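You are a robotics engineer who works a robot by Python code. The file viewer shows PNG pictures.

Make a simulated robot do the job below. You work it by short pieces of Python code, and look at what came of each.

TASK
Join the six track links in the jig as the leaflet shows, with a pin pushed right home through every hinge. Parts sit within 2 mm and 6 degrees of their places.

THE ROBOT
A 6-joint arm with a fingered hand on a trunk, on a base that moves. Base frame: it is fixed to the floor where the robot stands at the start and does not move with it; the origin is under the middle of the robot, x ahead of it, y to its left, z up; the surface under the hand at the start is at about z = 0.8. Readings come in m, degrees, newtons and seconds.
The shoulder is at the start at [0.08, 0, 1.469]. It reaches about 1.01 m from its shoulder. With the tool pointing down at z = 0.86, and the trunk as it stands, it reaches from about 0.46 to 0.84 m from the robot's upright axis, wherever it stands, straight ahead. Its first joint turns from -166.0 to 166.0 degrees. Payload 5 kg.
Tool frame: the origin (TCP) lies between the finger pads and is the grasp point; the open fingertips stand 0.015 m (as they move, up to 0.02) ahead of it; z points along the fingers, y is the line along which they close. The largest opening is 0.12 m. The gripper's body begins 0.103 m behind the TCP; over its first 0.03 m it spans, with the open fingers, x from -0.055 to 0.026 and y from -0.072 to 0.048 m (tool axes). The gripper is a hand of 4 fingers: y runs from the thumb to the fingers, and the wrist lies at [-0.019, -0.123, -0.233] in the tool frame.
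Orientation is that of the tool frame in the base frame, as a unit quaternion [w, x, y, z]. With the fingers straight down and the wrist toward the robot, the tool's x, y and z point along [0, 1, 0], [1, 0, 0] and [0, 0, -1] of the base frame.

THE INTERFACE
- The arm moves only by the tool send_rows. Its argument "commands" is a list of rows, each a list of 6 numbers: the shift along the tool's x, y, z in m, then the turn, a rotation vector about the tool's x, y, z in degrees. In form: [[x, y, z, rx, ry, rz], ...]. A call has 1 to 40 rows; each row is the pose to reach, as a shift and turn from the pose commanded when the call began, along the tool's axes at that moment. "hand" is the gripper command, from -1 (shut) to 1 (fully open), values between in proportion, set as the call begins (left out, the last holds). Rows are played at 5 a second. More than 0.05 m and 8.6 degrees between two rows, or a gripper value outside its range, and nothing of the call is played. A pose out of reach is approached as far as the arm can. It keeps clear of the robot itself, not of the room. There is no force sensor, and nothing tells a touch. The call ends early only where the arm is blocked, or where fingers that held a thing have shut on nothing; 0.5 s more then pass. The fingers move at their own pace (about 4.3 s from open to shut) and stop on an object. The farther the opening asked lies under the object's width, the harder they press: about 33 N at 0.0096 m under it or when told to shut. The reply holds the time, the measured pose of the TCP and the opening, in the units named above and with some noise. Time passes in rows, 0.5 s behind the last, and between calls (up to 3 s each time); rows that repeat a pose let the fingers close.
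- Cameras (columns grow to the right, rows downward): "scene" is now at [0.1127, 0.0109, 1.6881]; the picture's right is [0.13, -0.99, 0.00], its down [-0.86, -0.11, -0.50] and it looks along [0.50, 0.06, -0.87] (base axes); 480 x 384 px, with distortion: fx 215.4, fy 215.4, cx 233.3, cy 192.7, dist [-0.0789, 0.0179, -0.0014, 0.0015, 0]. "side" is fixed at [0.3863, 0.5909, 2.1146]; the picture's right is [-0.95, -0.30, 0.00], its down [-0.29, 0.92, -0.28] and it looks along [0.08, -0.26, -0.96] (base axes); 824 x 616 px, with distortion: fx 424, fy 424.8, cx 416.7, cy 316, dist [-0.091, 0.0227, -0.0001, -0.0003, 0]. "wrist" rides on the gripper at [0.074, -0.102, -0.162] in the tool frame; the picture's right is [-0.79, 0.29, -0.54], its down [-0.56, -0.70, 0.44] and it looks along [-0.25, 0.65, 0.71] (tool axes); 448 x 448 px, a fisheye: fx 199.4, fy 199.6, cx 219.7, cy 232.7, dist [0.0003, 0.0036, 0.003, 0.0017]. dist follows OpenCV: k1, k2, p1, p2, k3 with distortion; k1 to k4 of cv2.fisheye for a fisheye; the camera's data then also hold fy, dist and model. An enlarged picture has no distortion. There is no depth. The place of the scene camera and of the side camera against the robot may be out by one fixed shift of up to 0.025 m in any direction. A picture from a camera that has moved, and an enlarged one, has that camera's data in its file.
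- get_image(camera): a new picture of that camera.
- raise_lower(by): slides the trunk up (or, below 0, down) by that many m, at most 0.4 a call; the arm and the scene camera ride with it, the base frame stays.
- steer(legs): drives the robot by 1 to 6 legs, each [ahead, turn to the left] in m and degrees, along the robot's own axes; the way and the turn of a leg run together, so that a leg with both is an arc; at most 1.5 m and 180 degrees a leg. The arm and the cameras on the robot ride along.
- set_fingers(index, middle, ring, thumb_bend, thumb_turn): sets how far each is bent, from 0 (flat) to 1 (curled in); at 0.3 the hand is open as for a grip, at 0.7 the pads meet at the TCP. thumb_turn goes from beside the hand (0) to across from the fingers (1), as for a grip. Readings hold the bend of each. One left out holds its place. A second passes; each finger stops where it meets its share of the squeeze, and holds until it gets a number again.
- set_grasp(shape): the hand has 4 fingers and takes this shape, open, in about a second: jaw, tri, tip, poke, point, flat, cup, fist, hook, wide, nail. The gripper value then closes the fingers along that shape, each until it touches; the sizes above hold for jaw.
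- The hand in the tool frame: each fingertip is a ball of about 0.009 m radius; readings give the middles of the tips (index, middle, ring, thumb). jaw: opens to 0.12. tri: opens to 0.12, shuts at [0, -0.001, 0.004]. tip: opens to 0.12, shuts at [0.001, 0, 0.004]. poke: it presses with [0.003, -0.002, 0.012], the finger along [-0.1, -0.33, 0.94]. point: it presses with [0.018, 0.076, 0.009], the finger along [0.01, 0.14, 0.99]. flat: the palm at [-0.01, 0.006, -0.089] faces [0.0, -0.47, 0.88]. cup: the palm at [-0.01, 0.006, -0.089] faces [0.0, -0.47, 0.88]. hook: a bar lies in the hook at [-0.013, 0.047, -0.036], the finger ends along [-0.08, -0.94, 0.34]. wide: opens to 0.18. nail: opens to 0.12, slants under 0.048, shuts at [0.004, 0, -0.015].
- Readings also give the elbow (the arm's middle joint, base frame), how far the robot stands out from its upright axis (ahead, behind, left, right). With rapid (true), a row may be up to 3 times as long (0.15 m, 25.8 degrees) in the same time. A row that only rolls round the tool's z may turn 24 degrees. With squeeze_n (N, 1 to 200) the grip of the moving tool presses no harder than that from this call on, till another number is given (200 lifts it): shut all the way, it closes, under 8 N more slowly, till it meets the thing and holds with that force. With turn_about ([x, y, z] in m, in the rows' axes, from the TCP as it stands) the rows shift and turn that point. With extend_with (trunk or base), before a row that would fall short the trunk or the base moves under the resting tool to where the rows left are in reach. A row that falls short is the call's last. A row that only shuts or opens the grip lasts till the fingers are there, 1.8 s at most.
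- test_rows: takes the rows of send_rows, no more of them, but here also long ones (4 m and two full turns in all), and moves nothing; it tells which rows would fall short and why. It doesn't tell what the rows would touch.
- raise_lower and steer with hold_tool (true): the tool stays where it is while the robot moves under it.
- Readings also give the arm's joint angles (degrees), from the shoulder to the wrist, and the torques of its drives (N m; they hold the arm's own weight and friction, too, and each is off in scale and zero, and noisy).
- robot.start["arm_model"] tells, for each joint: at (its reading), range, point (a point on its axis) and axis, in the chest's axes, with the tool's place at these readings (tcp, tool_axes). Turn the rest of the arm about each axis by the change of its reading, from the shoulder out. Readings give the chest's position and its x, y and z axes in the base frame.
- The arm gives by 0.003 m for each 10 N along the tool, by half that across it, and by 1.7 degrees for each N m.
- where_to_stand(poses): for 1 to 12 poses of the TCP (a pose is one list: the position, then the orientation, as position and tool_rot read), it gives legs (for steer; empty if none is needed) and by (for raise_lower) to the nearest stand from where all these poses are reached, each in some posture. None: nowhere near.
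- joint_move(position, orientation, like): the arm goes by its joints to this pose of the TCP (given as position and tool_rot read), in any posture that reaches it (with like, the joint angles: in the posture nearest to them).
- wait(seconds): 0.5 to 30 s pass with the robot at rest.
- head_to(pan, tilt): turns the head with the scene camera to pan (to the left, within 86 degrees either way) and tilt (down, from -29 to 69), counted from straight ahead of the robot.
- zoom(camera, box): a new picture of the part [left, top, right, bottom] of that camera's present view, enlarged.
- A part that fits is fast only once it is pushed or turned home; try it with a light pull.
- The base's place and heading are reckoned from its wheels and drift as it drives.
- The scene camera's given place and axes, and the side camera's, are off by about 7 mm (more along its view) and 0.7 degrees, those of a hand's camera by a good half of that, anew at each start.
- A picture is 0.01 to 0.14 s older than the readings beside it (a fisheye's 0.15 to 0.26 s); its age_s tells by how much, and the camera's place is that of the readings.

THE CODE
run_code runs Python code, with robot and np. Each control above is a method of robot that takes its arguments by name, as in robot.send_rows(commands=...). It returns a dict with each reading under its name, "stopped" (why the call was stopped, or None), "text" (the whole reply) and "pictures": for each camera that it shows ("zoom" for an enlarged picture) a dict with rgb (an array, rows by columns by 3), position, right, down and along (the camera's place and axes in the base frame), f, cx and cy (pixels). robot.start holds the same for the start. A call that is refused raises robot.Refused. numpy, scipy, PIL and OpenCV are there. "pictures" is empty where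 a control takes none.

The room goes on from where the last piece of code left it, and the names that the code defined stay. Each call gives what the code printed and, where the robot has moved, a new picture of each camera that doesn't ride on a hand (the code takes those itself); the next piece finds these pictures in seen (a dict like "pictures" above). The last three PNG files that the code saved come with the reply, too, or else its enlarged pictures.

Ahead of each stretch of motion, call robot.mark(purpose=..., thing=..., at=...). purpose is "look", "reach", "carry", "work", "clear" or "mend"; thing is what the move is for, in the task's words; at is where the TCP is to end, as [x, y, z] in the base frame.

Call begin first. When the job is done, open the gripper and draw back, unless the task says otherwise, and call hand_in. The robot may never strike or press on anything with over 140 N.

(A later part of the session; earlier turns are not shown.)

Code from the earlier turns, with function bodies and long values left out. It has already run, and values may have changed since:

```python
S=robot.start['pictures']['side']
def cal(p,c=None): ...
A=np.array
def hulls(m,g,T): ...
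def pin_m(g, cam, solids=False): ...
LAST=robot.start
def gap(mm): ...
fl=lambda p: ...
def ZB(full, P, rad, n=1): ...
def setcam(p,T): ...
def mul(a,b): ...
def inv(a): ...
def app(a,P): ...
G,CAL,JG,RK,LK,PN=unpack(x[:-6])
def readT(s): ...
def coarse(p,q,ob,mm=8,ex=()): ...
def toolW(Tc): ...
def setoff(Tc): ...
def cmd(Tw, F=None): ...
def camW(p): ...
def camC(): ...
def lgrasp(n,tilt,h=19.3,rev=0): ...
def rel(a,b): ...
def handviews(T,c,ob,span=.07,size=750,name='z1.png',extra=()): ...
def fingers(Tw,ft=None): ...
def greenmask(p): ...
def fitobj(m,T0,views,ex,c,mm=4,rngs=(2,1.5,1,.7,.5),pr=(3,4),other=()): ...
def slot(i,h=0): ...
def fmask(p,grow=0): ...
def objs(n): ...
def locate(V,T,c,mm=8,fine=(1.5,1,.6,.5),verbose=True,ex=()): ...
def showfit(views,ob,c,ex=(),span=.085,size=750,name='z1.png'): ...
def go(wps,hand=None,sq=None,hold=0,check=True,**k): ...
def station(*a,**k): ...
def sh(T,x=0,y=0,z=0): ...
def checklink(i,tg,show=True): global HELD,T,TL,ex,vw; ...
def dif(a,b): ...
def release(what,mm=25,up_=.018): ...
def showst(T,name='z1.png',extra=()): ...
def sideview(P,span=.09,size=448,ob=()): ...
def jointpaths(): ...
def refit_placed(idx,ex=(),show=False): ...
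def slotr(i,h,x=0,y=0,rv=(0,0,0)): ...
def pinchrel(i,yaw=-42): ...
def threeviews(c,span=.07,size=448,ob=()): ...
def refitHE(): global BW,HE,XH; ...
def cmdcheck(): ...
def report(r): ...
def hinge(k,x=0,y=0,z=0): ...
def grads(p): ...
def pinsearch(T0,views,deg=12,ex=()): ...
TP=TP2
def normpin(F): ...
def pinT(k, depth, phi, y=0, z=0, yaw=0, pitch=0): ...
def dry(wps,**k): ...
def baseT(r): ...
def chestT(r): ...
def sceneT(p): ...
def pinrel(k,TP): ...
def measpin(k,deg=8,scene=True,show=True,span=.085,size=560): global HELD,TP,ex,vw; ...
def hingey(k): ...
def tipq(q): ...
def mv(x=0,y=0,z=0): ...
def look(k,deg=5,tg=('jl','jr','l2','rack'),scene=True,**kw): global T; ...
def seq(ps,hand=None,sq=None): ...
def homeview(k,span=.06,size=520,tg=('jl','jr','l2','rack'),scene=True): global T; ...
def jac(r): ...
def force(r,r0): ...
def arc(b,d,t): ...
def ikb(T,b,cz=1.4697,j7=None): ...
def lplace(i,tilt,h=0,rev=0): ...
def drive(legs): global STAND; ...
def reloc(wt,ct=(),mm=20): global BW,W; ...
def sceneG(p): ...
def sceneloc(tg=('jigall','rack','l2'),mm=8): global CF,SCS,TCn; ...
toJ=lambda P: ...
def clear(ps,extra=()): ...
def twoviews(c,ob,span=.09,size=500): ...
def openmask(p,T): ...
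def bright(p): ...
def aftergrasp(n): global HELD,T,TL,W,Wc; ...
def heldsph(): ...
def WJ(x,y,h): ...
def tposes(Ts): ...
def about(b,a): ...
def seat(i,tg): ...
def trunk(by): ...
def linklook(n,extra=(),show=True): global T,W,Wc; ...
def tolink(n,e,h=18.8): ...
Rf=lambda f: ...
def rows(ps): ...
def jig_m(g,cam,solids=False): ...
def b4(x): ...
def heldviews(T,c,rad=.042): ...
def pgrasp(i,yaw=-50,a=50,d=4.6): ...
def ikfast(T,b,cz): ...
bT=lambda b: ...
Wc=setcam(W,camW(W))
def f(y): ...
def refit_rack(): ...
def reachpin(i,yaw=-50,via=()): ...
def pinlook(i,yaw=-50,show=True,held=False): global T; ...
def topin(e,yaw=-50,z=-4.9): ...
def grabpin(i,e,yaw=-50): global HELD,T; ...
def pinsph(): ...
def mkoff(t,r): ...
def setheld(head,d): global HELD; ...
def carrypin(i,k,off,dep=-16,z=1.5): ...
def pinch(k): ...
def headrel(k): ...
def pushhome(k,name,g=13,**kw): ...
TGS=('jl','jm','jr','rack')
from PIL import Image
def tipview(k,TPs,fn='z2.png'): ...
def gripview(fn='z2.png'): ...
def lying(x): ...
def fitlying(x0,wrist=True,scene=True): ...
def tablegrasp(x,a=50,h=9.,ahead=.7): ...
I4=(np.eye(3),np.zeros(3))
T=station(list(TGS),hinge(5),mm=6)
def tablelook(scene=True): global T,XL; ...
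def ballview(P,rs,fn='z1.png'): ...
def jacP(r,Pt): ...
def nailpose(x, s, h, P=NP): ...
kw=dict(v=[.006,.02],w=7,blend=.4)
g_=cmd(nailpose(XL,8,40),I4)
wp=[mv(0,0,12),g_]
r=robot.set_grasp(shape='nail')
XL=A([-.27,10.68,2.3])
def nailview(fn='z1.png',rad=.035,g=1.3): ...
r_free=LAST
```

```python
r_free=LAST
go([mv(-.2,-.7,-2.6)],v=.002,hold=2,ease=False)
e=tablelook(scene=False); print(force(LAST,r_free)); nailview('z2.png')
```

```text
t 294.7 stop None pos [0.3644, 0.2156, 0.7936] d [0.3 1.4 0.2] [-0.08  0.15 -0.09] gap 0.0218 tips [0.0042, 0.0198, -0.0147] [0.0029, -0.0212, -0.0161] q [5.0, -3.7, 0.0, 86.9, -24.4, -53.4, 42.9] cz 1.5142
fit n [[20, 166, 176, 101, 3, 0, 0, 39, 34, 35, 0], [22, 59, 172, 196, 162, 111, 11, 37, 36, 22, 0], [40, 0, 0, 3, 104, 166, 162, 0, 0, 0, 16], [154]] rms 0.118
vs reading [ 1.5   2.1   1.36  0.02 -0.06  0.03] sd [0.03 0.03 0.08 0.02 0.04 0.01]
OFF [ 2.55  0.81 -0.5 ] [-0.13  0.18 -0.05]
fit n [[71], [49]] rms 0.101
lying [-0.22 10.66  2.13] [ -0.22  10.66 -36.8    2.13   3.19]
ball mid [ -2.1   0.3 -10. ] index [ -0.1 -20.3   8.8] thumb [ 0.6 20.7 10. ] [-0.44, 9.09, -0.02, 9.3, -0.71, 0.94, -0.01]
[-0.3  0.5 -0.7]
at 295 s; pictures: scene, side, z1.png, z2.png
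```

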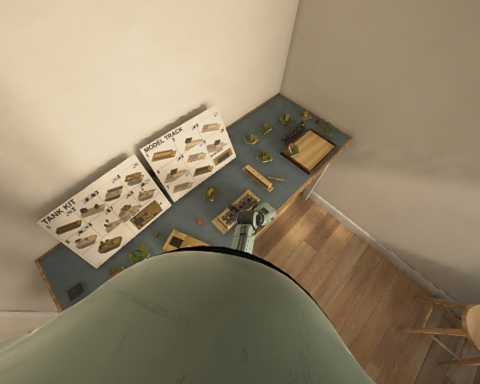

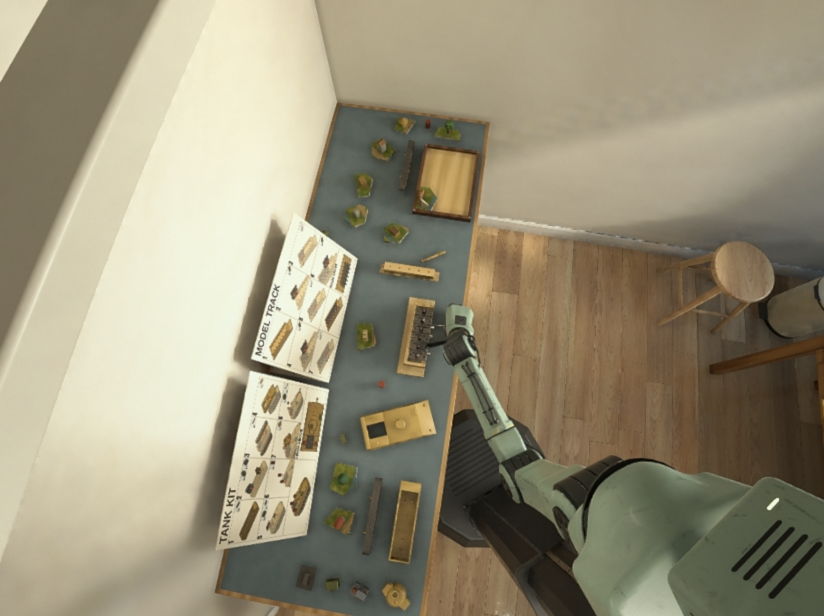

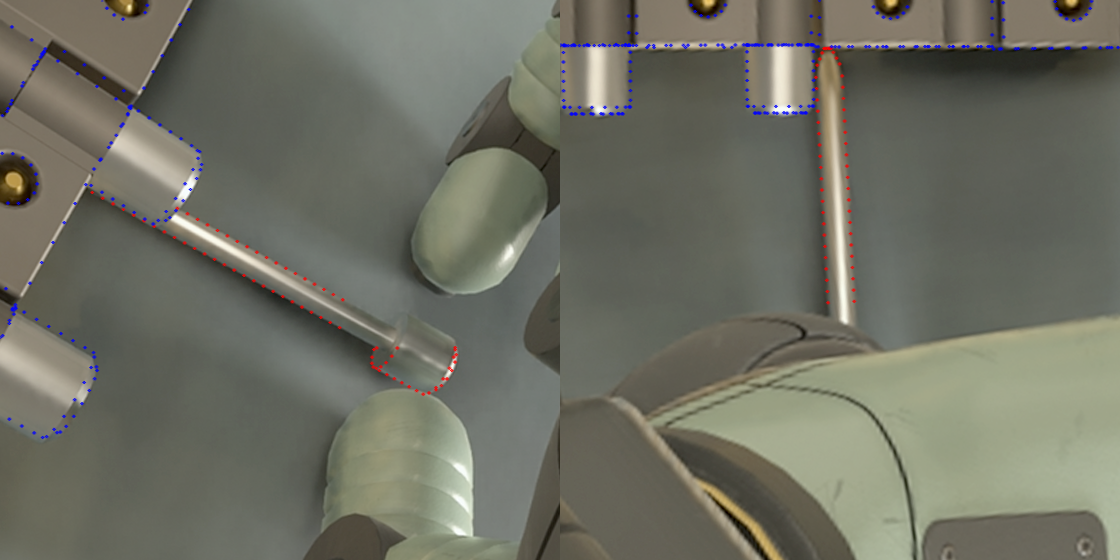

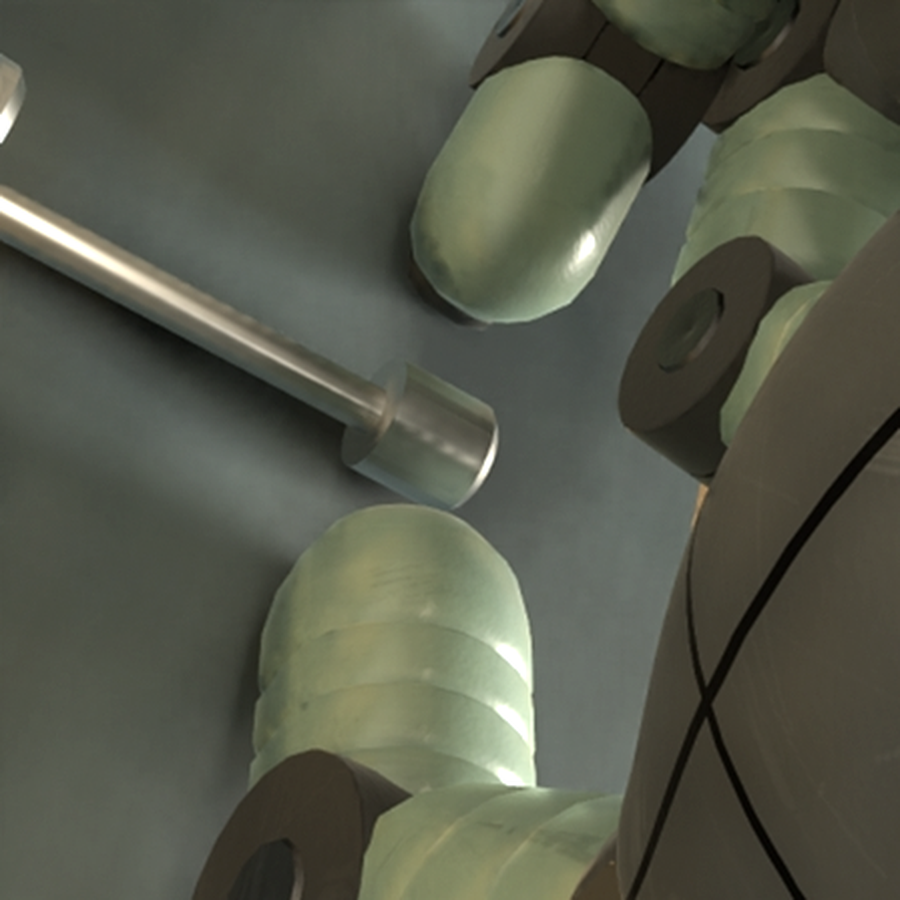

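```python
seq([mv(0,0,-.7)]*7,hand=-1,sq=5)
print(LAST['fingertips'],LAST['bend'],LAST['finger_gap'])
e=tablelook(scene=False); print(force(LAST,r_free)); nailview('z2.png')
```

```text
t 297.3 stop None pos [0.3639, 0.213, 0.7948] d [-0.2 -1.2  2.1] [-0.08  0.15 -0.09] gap 0.0038 tips [0.0061, 0.0093, -0.0147] [0.0035, -0.0138, -0.0171] q [5.0, -3.7, 0.0, 86.8, -24.4, -53.3, 42.9] cz 1.5142
[[0.0061, 0.0093, -0.0147], [-0.0117, -0.0028, -0.0668], [-0.0335, -0.0056, -0.0762], [0.0035, -0.0138, -0.0171]] [0.75, 1.0, 1.0, 0.48, 1.0] 0.0038
fit n [[20, 165, 177, 101, 3, 0, 0, 40, 36, 27, 0], [22, 60, 168, 192, 153, 107, 11, 41, 36, 18, 0], [40, 0, 0, 2, 101, 158, 162, 0, 0, 0, 16], [155]] rms 0.118
vs reading [ 1.5   2.11  1.39  0.01 -0.05  0.03] sd [0.03 0.03 0.08 0.02 0.04 0.01]
OFF [2.4  0.26 0.09] [-0.17  0.12 -0.09]
fit n [[46], [47]] rms 0.126
lying [-0.8  11.69  3.18] [ -0.8   11.69 -36.8    3.18   3.19]
ball mid [ -1.8  -0.1 -10.1] index [  2.4 -10.4   8.7] thumb [ 1.3 12.8 11. ] [-0.94, 8.35, -0.15, 7.7, -0.29, 0.83, -0.02]
[ 1.1  0.1 -4.7]
at 297 s; pictures: scene, side, z1.png, z2.png
```

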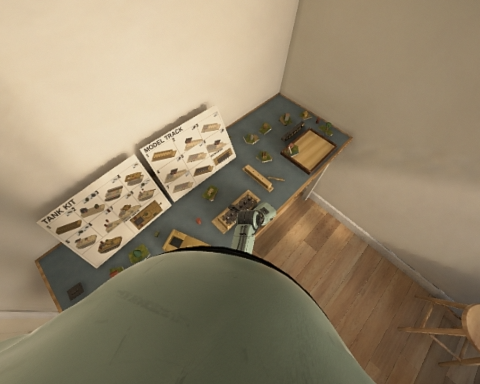

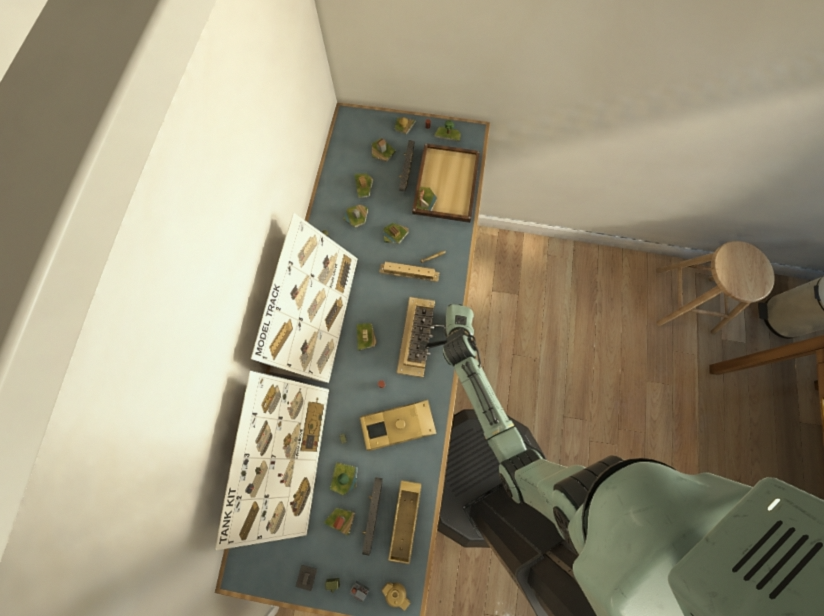

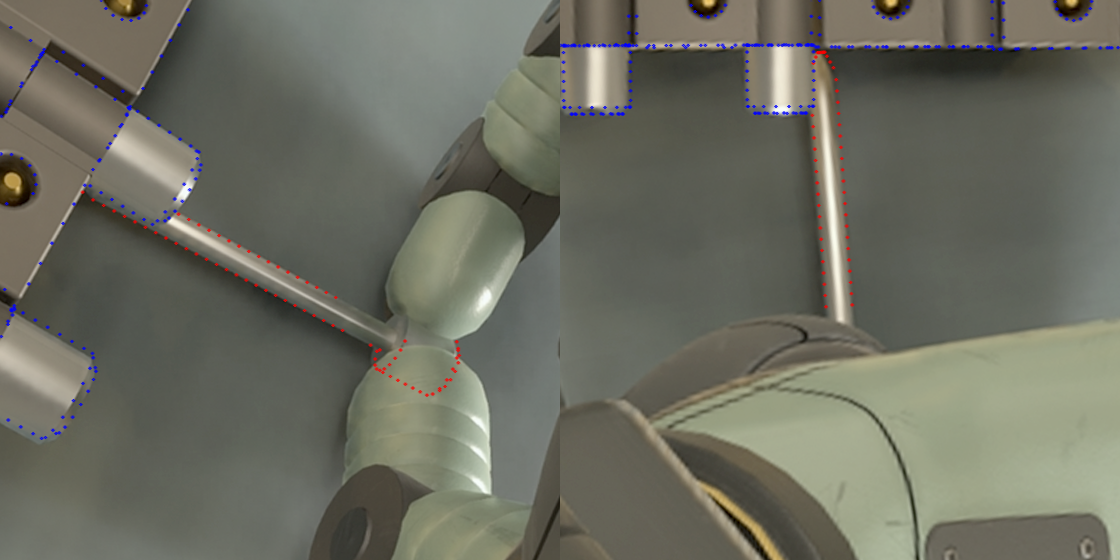

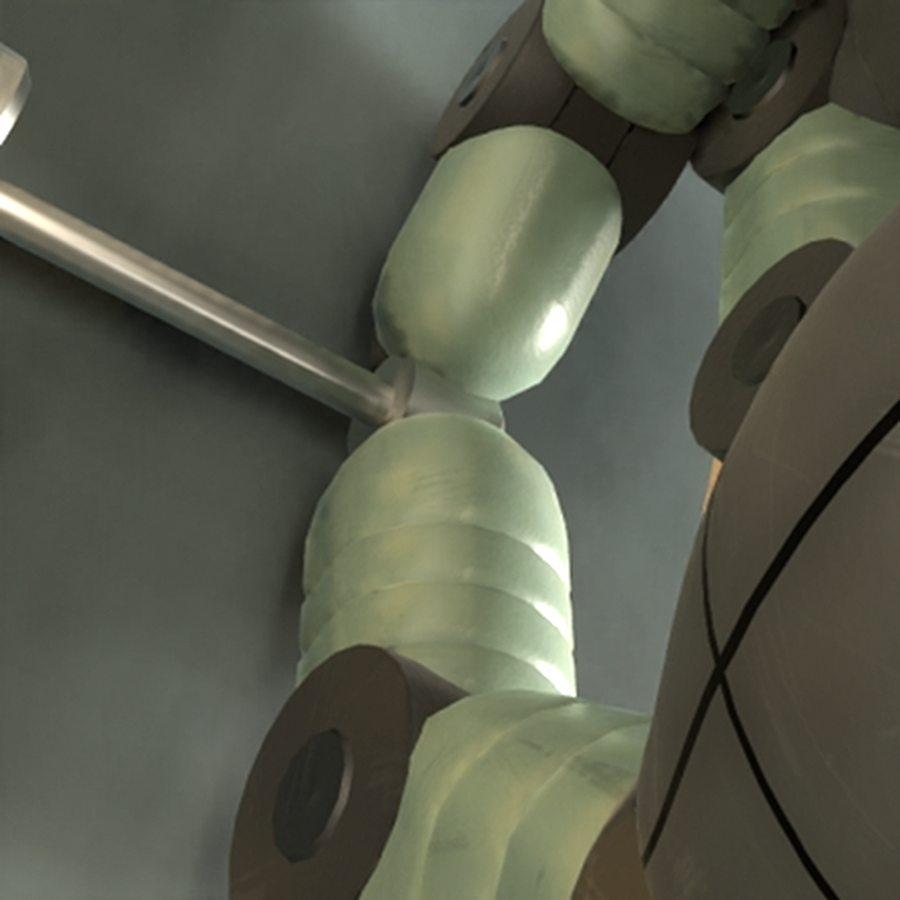

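```python
HELD=normpin(mul(inv(toolW(T)),lying(XL))); H0=HELD; print('head',app(HELD,[0,0,-.0055])*1000,'dir',-HELD[0][:,2])
robot.mark(purpose='carry',thing='fifth pin back to hinge 5',at=fl(mv(-4,-10,37)[1]))
go([mv(-.3,0,4),mv(-3,-2,11)],v=.004,hold=2)
look(5,4,tg=TGS,scene=False); nailview('z2.png'); print(LAST['fingertips'])
```

```text
head [  3.324   -0.9941 -11.2275] dir [ 0.9961 -0.0683  0.0556]
t 299.0 stop None pos [0.3607, 0.2122, 0.8029] d [-0.8  0.5 -0.8] [ 0.02  0.27 -0.09] gap 0.0032 tips [0.0049, 0.0089, -0.0157] [0.003, -0.0126, -0.0171] q [5.6, -4.0, 0.0, 88.8, -23.5, -54.7, 41.3] cz 1.5142
fit n [[39, 162, 180, 104, 7, 0, 0, 41, 39, 34, 0], [35, 68, 181, 195, 160, 103, 10, 39, 38, 22, 0], [40, 0, 0, 1, 91, 147, 159, 0, 0, 0, 13], [150]] rms 0.118
vs reading [ 2.24  2.79  0.16 -0.1   0.01  0.07] sd [0.02 0.02 0.05 0.02 0.04 0.01]
OFF [ 2.28  0.57 -1.08] [-0.11  0.17 -0.05]
fit n [[56], [50]] rms 0.118
tip x y z, yaw, dip [ -3.89   9.15 -30.71   1.64   6.17] expected [ -3.85  10.09 -27.07   3.22   3.22] head [  3.4558  -1.7063 -10.6549] dir [ 0.9934 -0.0409  0.107 ]
[[0.0049, 0.0089, -0.0157], [-0.0117, -0.0028, -0.0668], [-0.0335, -0.0056, -0.0762], [0.003, -0.0126, -0.0171]]
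at 299 s; pictures: scene, side, z1.png, z2.png
```

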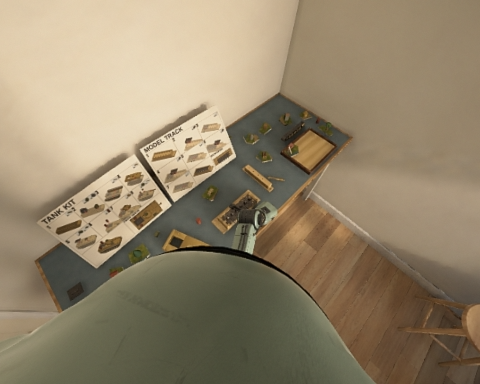

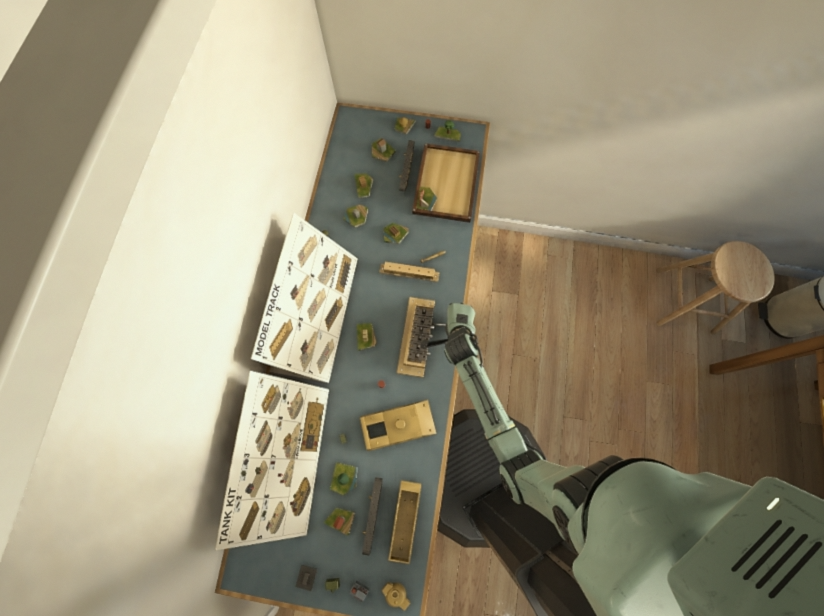

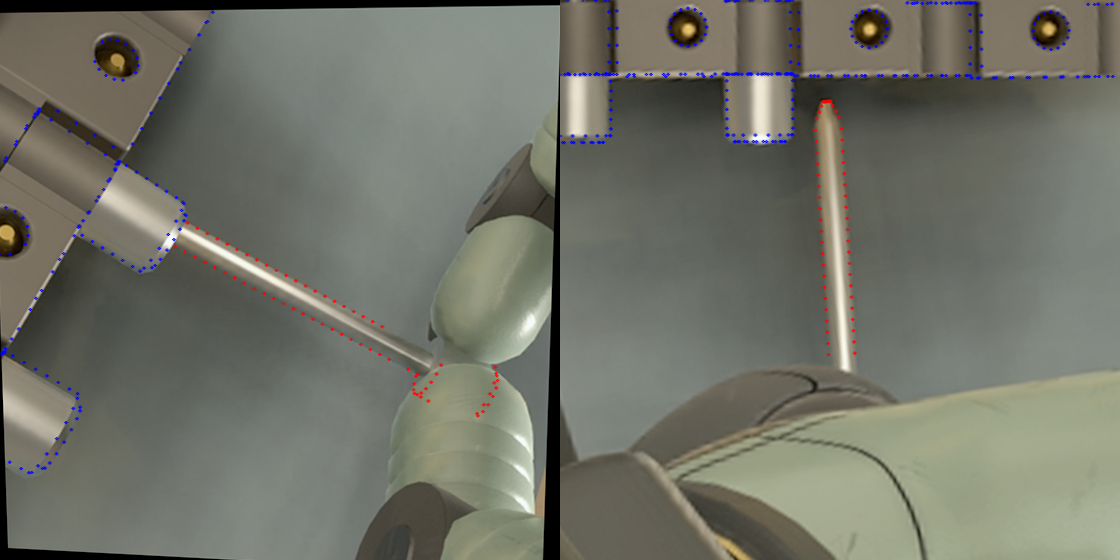

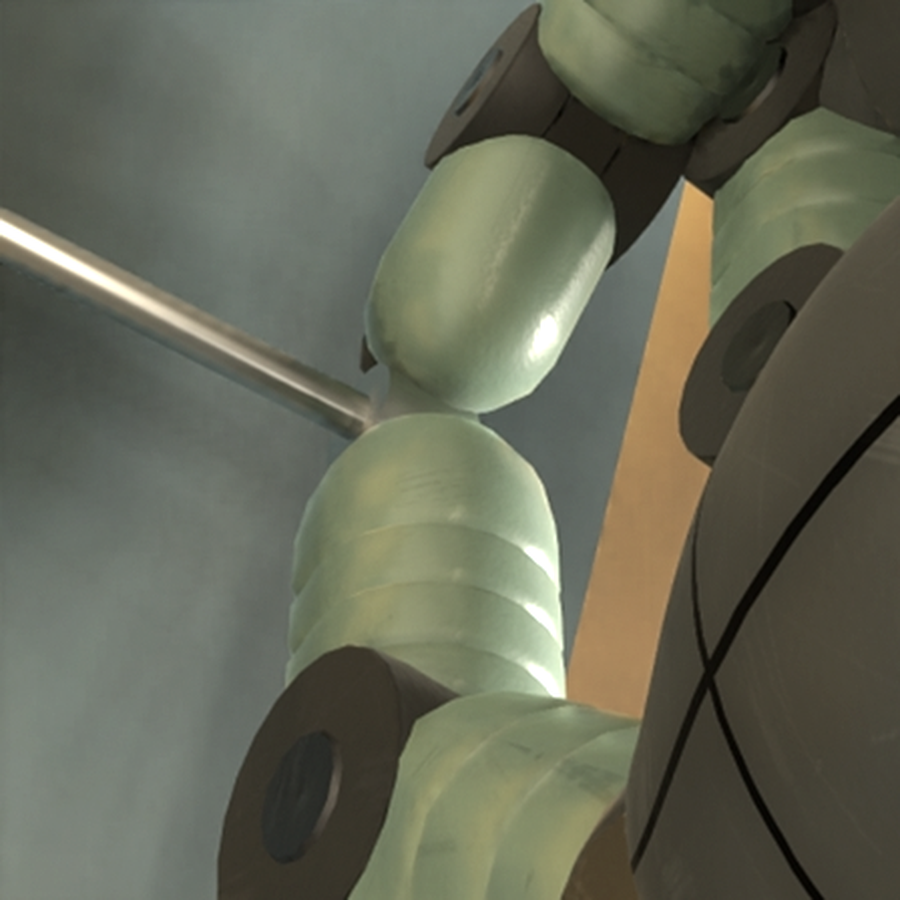

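```python
PH2=-15
Hp=HELD; W_prev=ZB(Wc,app(mul(toolW(T),HELD),[0,0,-.02]),.035,3)
t_=cmd(pinT(5,-6,PH2,y=.2,z=-23),HELD); dry([t_])
go([t_],v=.005,w=4,hold=2)
look(5,4,tg=TGS,scene=False); nailview('z2.png'); print(LAST['fingertips'])
```

```text
n 5 min [  5. -10.  87. -40. -52.  43.] max [  6.  -5.  89. -25. -36.  60.] end [  5. -10.  87. -40. -36.  60.] err 0.0
t 300.9 stop None pos [0.3605, 0.202, 0.8066] d [-1.3  0.4  1. ] [ 0.33 -0.01  0.34] gap 0.0032 tips [0.0049, 0.0089, -0.0157] [0.003, -0.0126, -0.0171] q [5.0, -9.5, 0.0, 87.4, -38.8, -35.9, 59.7] cz 1.5142
fit n [[28, 122, 184, 94, 10, 0, 0, 40, 40, 40, 0], [76, 124, 191, 160, 161, 153, 101, 42, 39, 41, 44], [52, 0, 0, 21, 123, 151, 161, 0, 0, 0, 44], [164]] rms 0.135
vs reading [ 2.05  1.53  1.12 -0.03 -0.    0.07] sd [0.02 0.02 0.04 0.02 0.03 0.01]
OFF [ 2.3   0.43 -0.54] [0.32 0.15 0.19]
fit n [[71], [69]] rms 0.122
tip x y z, yaw, dip [ -6.22   0.51 -22.32   1.03  -0.33] expected [ -6.07   0.27 -22.25   0.23  -0.1 ] head [  3.284   -1.2126 -10.2261] dir [ 0.9936 -0.0533  0.0997]
[[0.0049, 0.0089, -0.0157], [-0.0117, -0.0028, -0.0668], [-0.0335, -0.0056, -0.0762], [0.003, -0.0126, -0.0171]]
at 301 s; pictures: scene, side, z1.png, z2.png
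```

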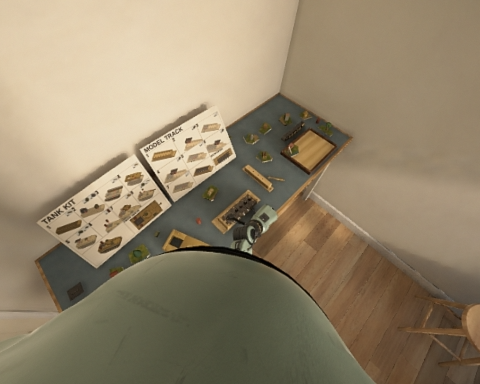

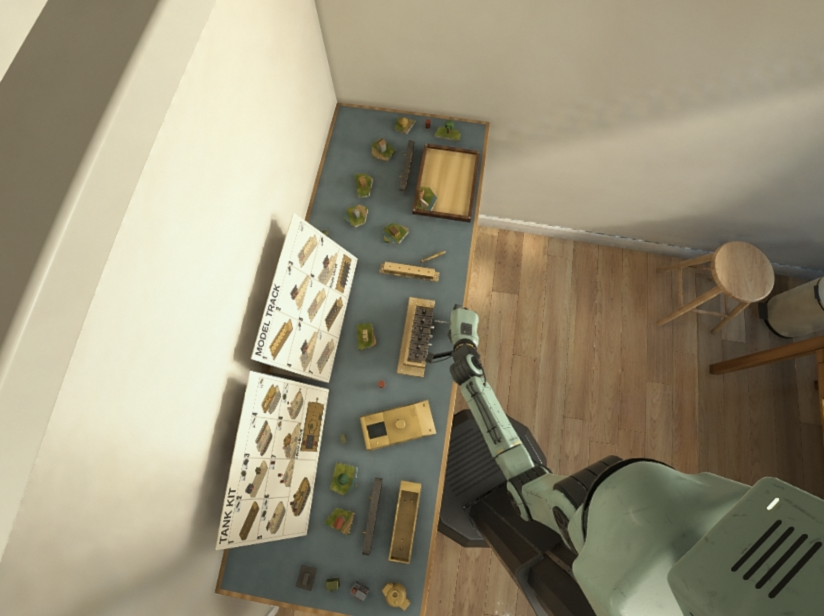

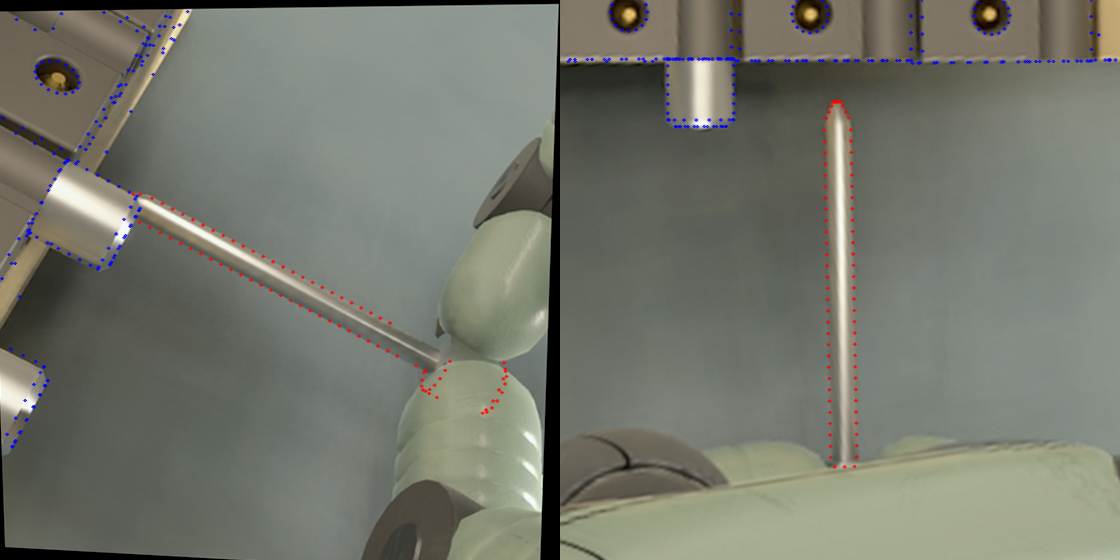

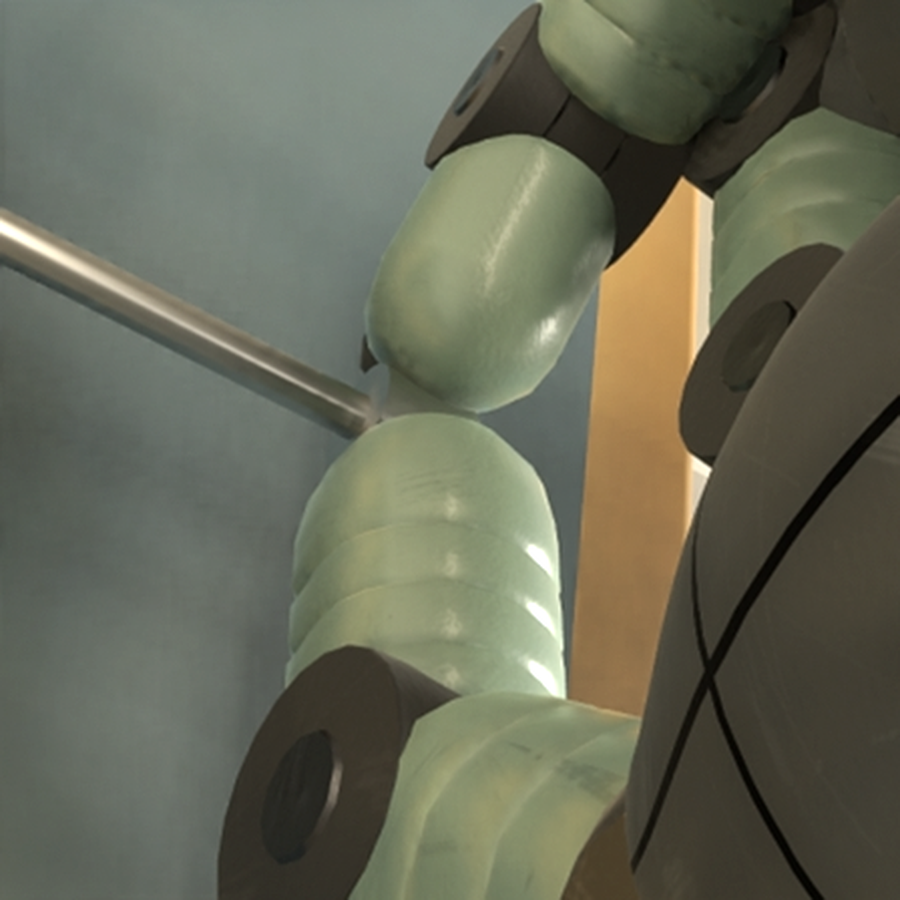

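```python
go([mv(1,-.4,20),mv(4.2,-.5,22.3)],v=[.006,.002],hold=2)
look(5,2,tg=TGS,scene=False); nailview('z2.png'); print(LAST['fingertips'],LAST['joint torques'])
def tipview2(k,TPs,name='z3.png'):
    c=hinge(k,-1); hz=ZB(Wc,c,.016,3); sz=ZB(cal(S),c,.06,3)
    V=[(hz,setcam(hz,T)),(sz,cal(sz))]
    showfit(V,[(pin_m,G,TPs)]+objs('jig'),c,[],span=.026,size=750,name=name); return V
V=tipview2(5,TP)
```

```text
t 303.0 stop None pos [0.3653, 0.202, 0.8282] d [-0.7  0.1  0.3] [ 0.33 -0.01  0.34] gap 0.0032 tips [0.0049, 0.0089, -0.0157] [0.003, -0.0126, -0.0171] q [4.3, -10.0, 0.0, 91.6, -36.4, -39.3, 56.7] cz 1.5142
fit n [[37, 179, 206, 105, 5, 0, 0, 38, 37, 31, 0], [66, 177, 197, 168, 156, 94, 22, 39, 35, 34, 39], [55, 0, 0, 8, 109, 151, 171, 0, 0, 0, 39], [162]] rms 0.133
vs reading [2.36 1.86 0.5  0.01 0.02 0.09] sd [0.02 0.02 0.04 0.02 0.03 0.01]
OFF [ 2.99  0.24 -0.64] [0.31 0.21 0.2 ]
fit n [[81], [69]] rms 0.083
tip x y z, yaw, dip [-1.35  0.45  0.59  1.8  -1.58] expected [-1.4  -0.22 -0.35  1.05 -0.26] head [ 3.3306 -1.219  -9.769 ] dir [ 0.9954 -0.0601  0.0741]
[[0.0049, 0.0089, -0.0157], [-0.0117, -0.0028, -0.0668], [-0.0335, -0.0056, -0.0762], [0.003, -0.0126, -0.0171]] [-0.04, 7.51, -0.06, 9.51, -0.79, 1.38, 0.04]
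at 303 s; pictures: scene, side, z1.png, z2.png, z3.png
```

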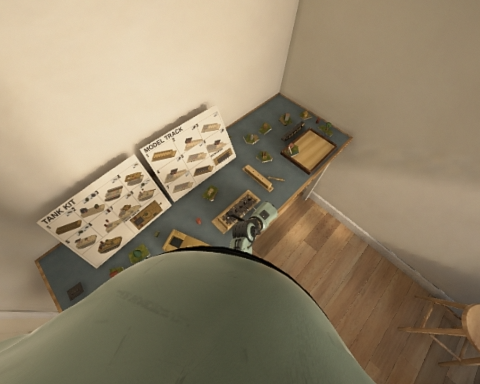

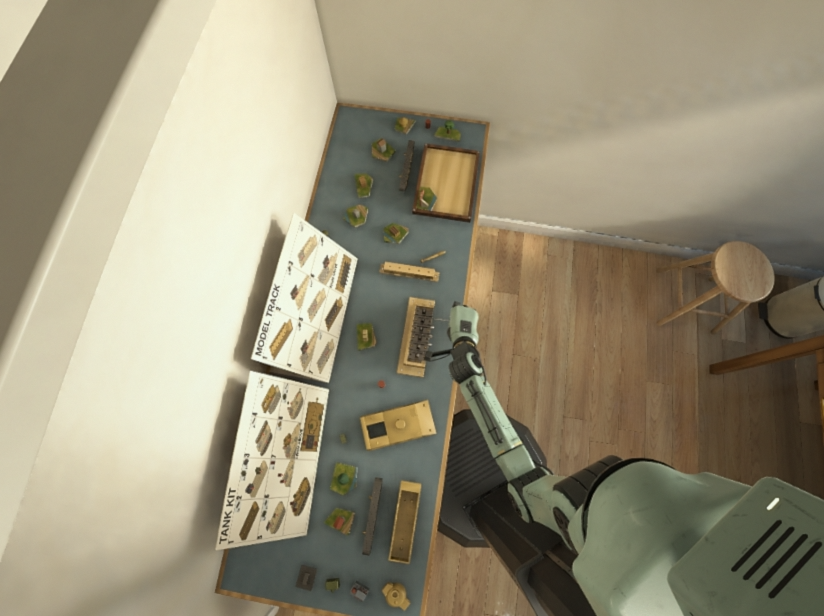

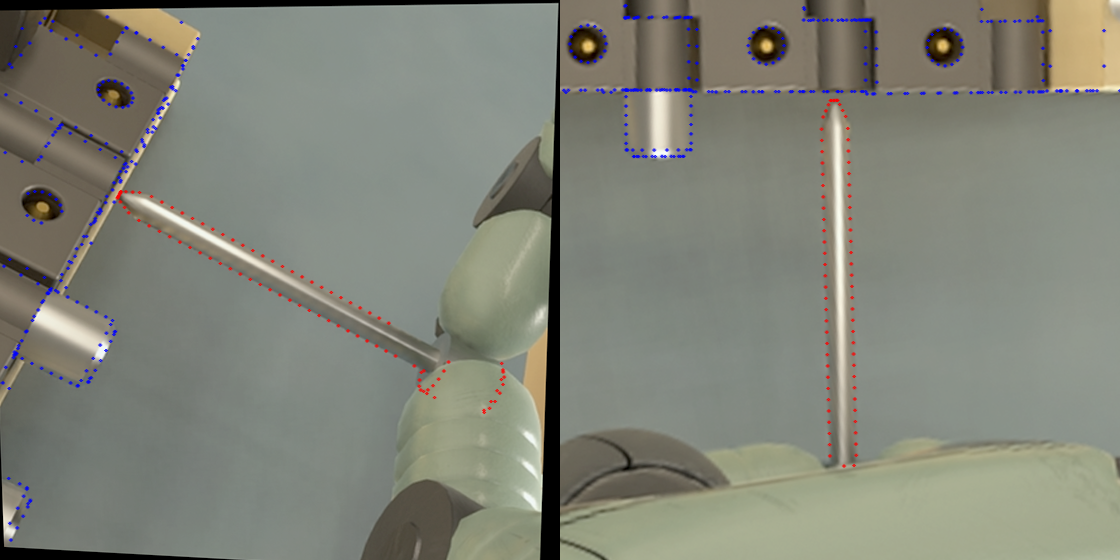

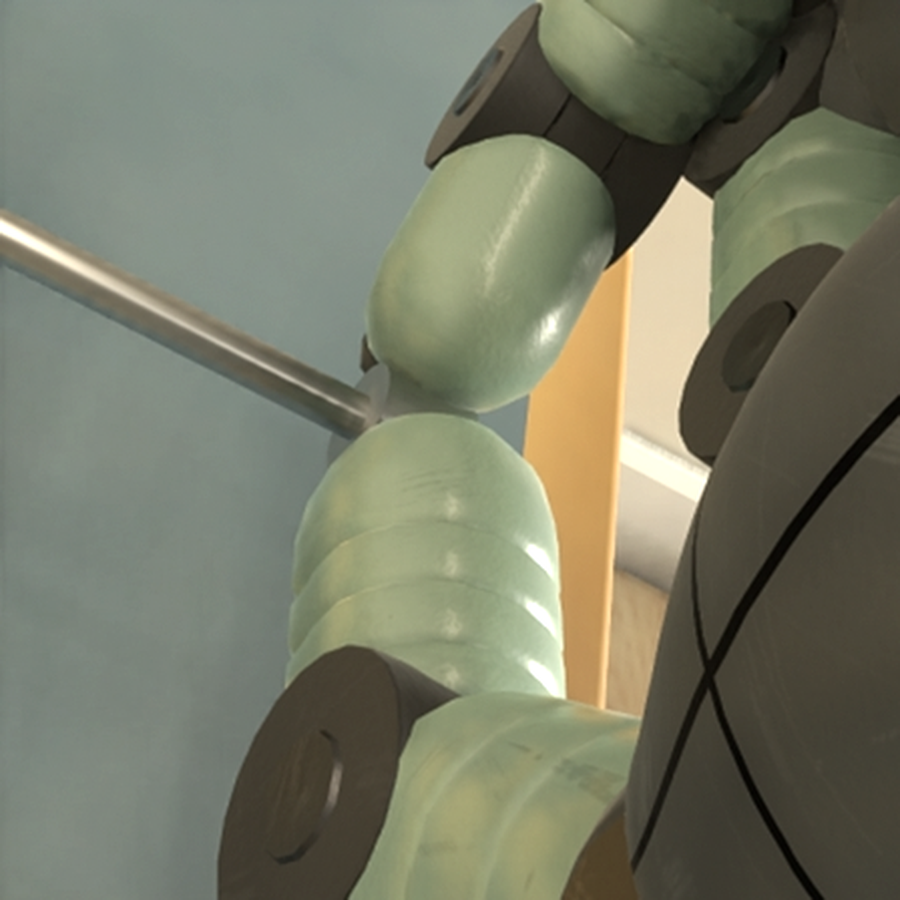

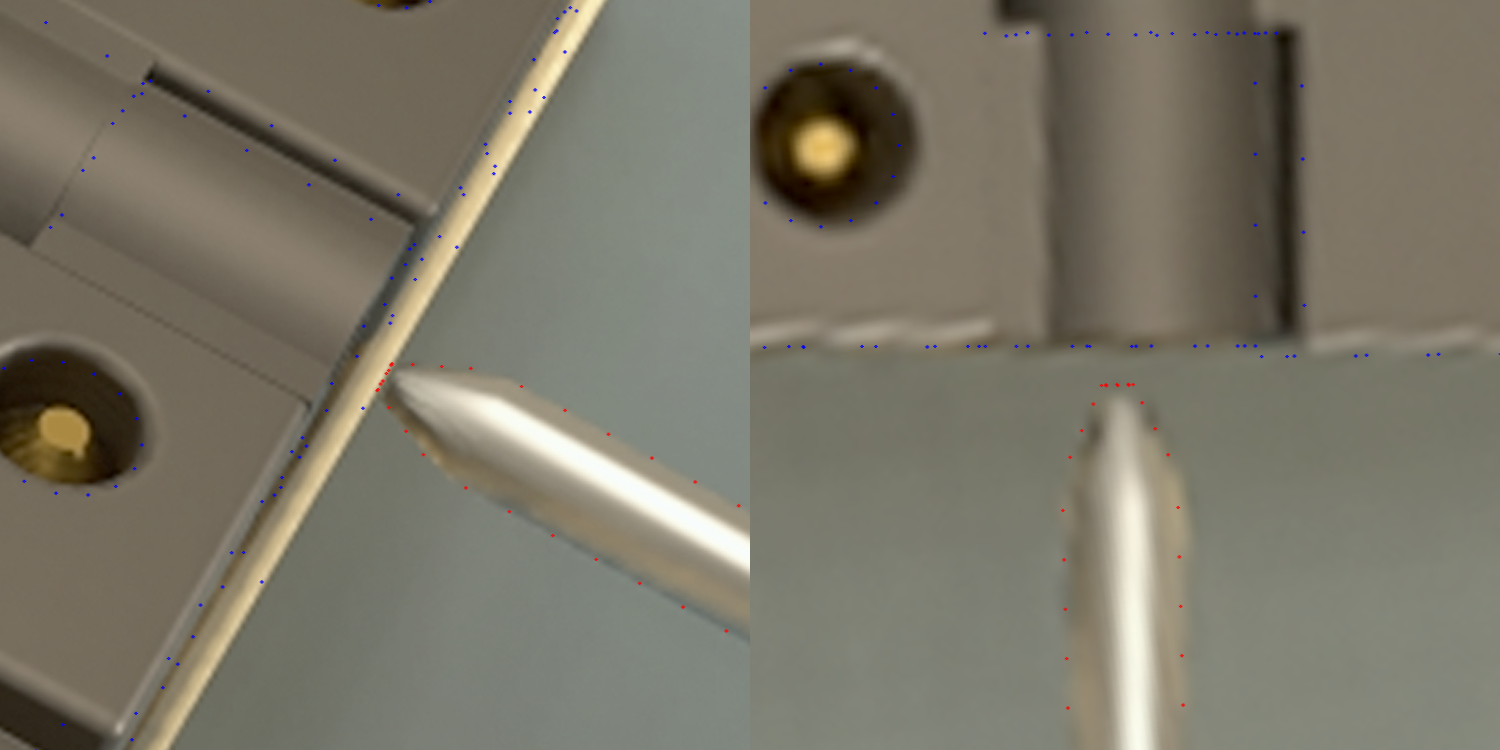

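```python
refit_placed([2,3,4,5],ex=hulls(pin_m,G,TP)); r_free=LAST
robot.mark(purpose='work',thing='fifth pin into hinge 5',at=fl(mv(35,1.3,1)[1]))
go([mv(.3,-.5,-.45),mv(3.7,-.5,-.45)],v=[.0006,.0012],blend=.2,hold=2)
look(5,2,tg=TGS,scene=False,show=False); nailview('z2.png'); print(LAST['fingertips'],LAST['joint torques'],force(LAST,r_free)); V=tipview2(5,TP)
```

```text
fit n [[159, 126, 234, 238, 237, 232, 215]] rms 0.13
placed [ 0.3   0.23  0.31  0.32  0.24  0.13  0.26 -0.03  0.81  0.05  0.04  0.26
 -0.02  0.09]
t 304.9 stop None pos [0.368, 0.2023, 0.8278] d [-1.8  0.3  0.4] [ 0.33 -0.01  0.34] gap 0.0032 tips [0.0049, 0.0089, -0.0157] [0.003, -0.0126, -0.0171] q [3.9, -9.8, 0.0, 91.4, -36.7, -39.6, 57.3] cz 1.5142
fit n [[37, 187, 211, 106, 4, 0, 0, 38, 36, 34, 0], [63, 187, 205, 192, 146, 89, 15, 38, 36, 35, 42], [60, 0, 0, 10, 114, 157, 168, 0, 0, 0, 40], [164]] rms 0.127
vs reading [ 2.13  1.9   1.27 -0.03 -0.06  0.03] sd [0.02 0.02 0.04 0.02 0.03 0.01]
OFF [ 1.63  0.36 -0.86] [0.32 0.19 0.25]
fit n [[81], [51]] rms 0.107
tip x y z, yaw, dip [ 0.95  1.12  0.74  2.95 -2.79] expected [ 1.02  0.35 -0.05  1.84 -1.6 ] head [ 3.3132 -0.9591 -9.2366] dir [ 0.9961 -0.0736  0.0492]
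[[0.0049, 0.0089, -0.0157], [-0.0117, -0.0028, -0.0668], [-0.0335, -0.0056, -0.0762], [0.003, -0.0126, -0.0171]] [-0.16, 7.57, 0.26, 9.91, -0.8, 1.3, 0.02] [-0.5  1.3  1.4]
at 305 s; pictures: scene, side, z2.png, z3.png
```

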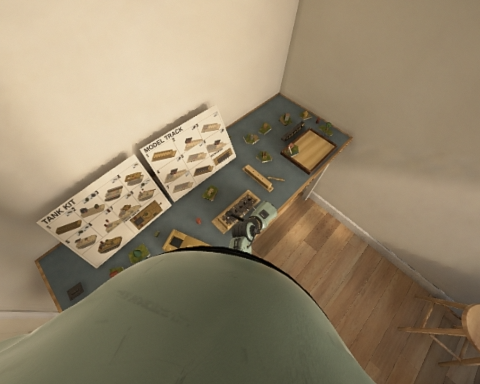

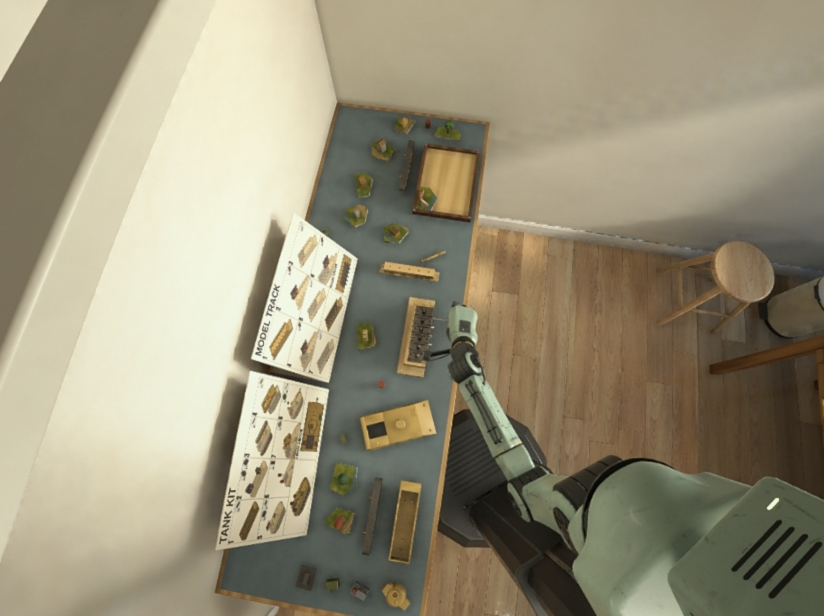

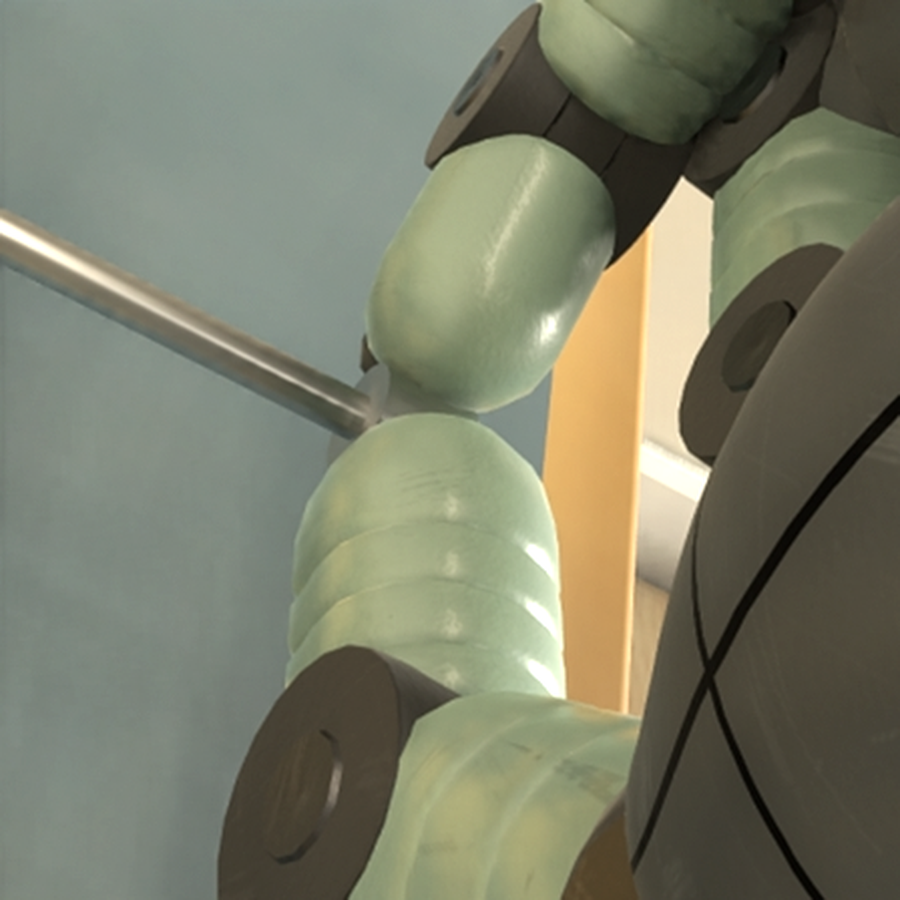

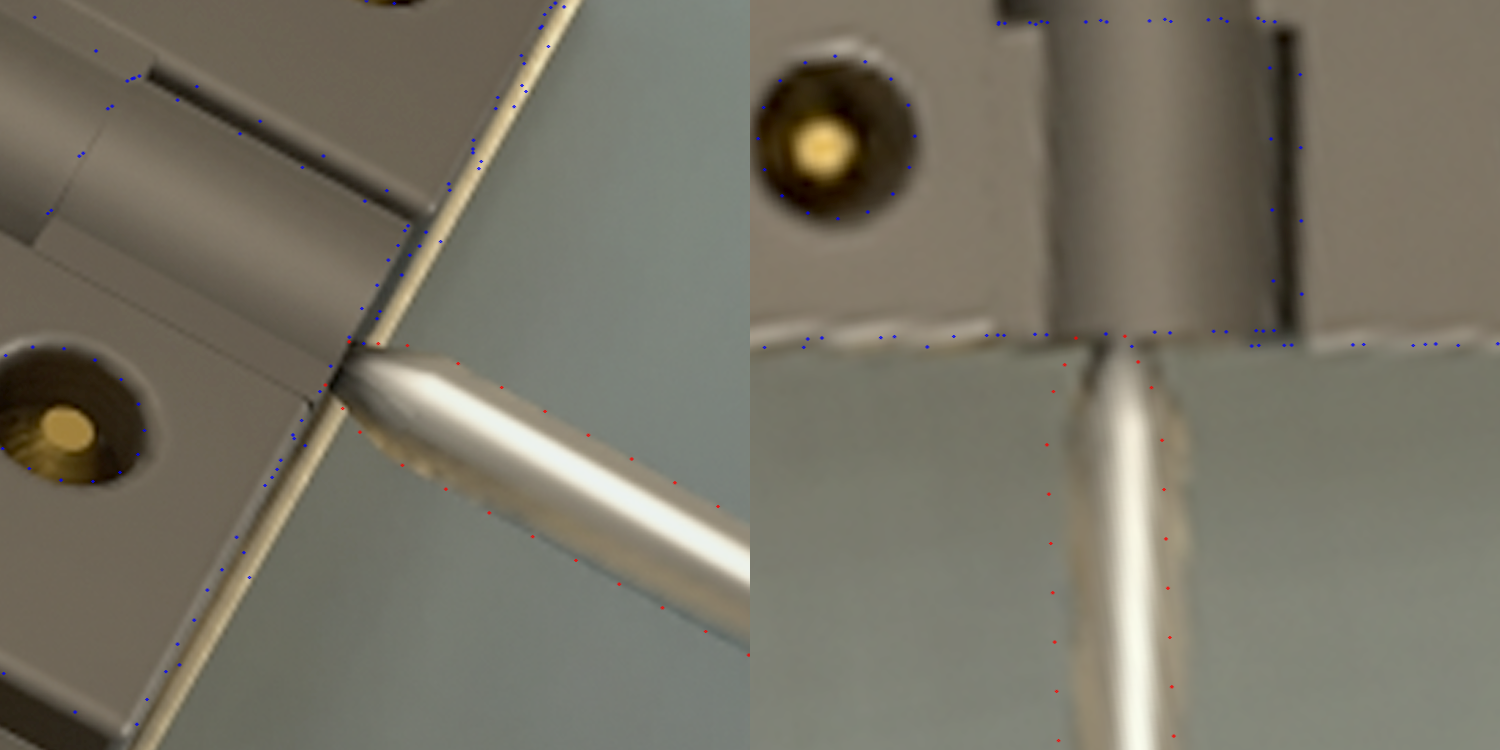

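```python
setheld([3.3,-1.2,-10.1],[.9942,-.052,.094])
go([mv(1.5,0,.5),mv(4.2,.1,.6)],v=.0014,hold=2)
look(5,0,tg=TGS,scene=False,show=False); nailview('z2.png'); print(LAST['fingertips'],LAST['joint torques'],force(LAST,r_free),headrel(5)); V=tipview2(5,TP)
```

```text
t 306.6 stop None pos [0.3736, 0.2025, 0.8293] d [-0.3 -0.4  1.3] [ 0.33 -0.01  0.34] gap 0.0032 tips [0.0049, 0.0089, -0.0157] [0.003, -0.0126, -0.0171] q [3.2, -9.4, 0.0, 91.2, -37.2, -40.2, 58.0] cz 1.5142
fit n [[34, 190, 204, 100, 3, 0, 0, 40, 42, 26, 0], [35, 92, 198, 191, 168, 109, 15, 37, 42, 36, 7], [45, 0, 0, 6, 111, 148, 162, 0, 0, 0, 46], [168]] rms 0.113
vs reading [ 1.07  2.32  1.91 -0.08 -0.12  0.09] sd [0.02 0.02 0.04 0.02 0.03 0.01]
OFF [ 2.33  0.1  -0.67] [0.29 0.2  0.25]
fit n [[61], [43]] rms 0.132
tip x y z, yaw, dip [ 5.26  1.32  0.64  3.31 -1.34] expected [ 5.79 -0.62  0.02  1.11 -0.61] head [ 2.8592 -0.8673 -9.9196] dir [ 0.9937 -0.0859  0.0718]
[[0.0049, 0.0089, -0.0157], [-0.0117, -0.0028, -0.0668], [-0.0335, -0.0056, -0.0762], [0.003, -0.0126, -0.0171]] [-0.57, 8.21, -0.17, 9.89, -0.79, 1.29, 0.07] [-0.2  1.3  1.3] [-54.3  -2.1  -0.8]
at 307 s; pictures: scene, side, z2.png, z3.png
```

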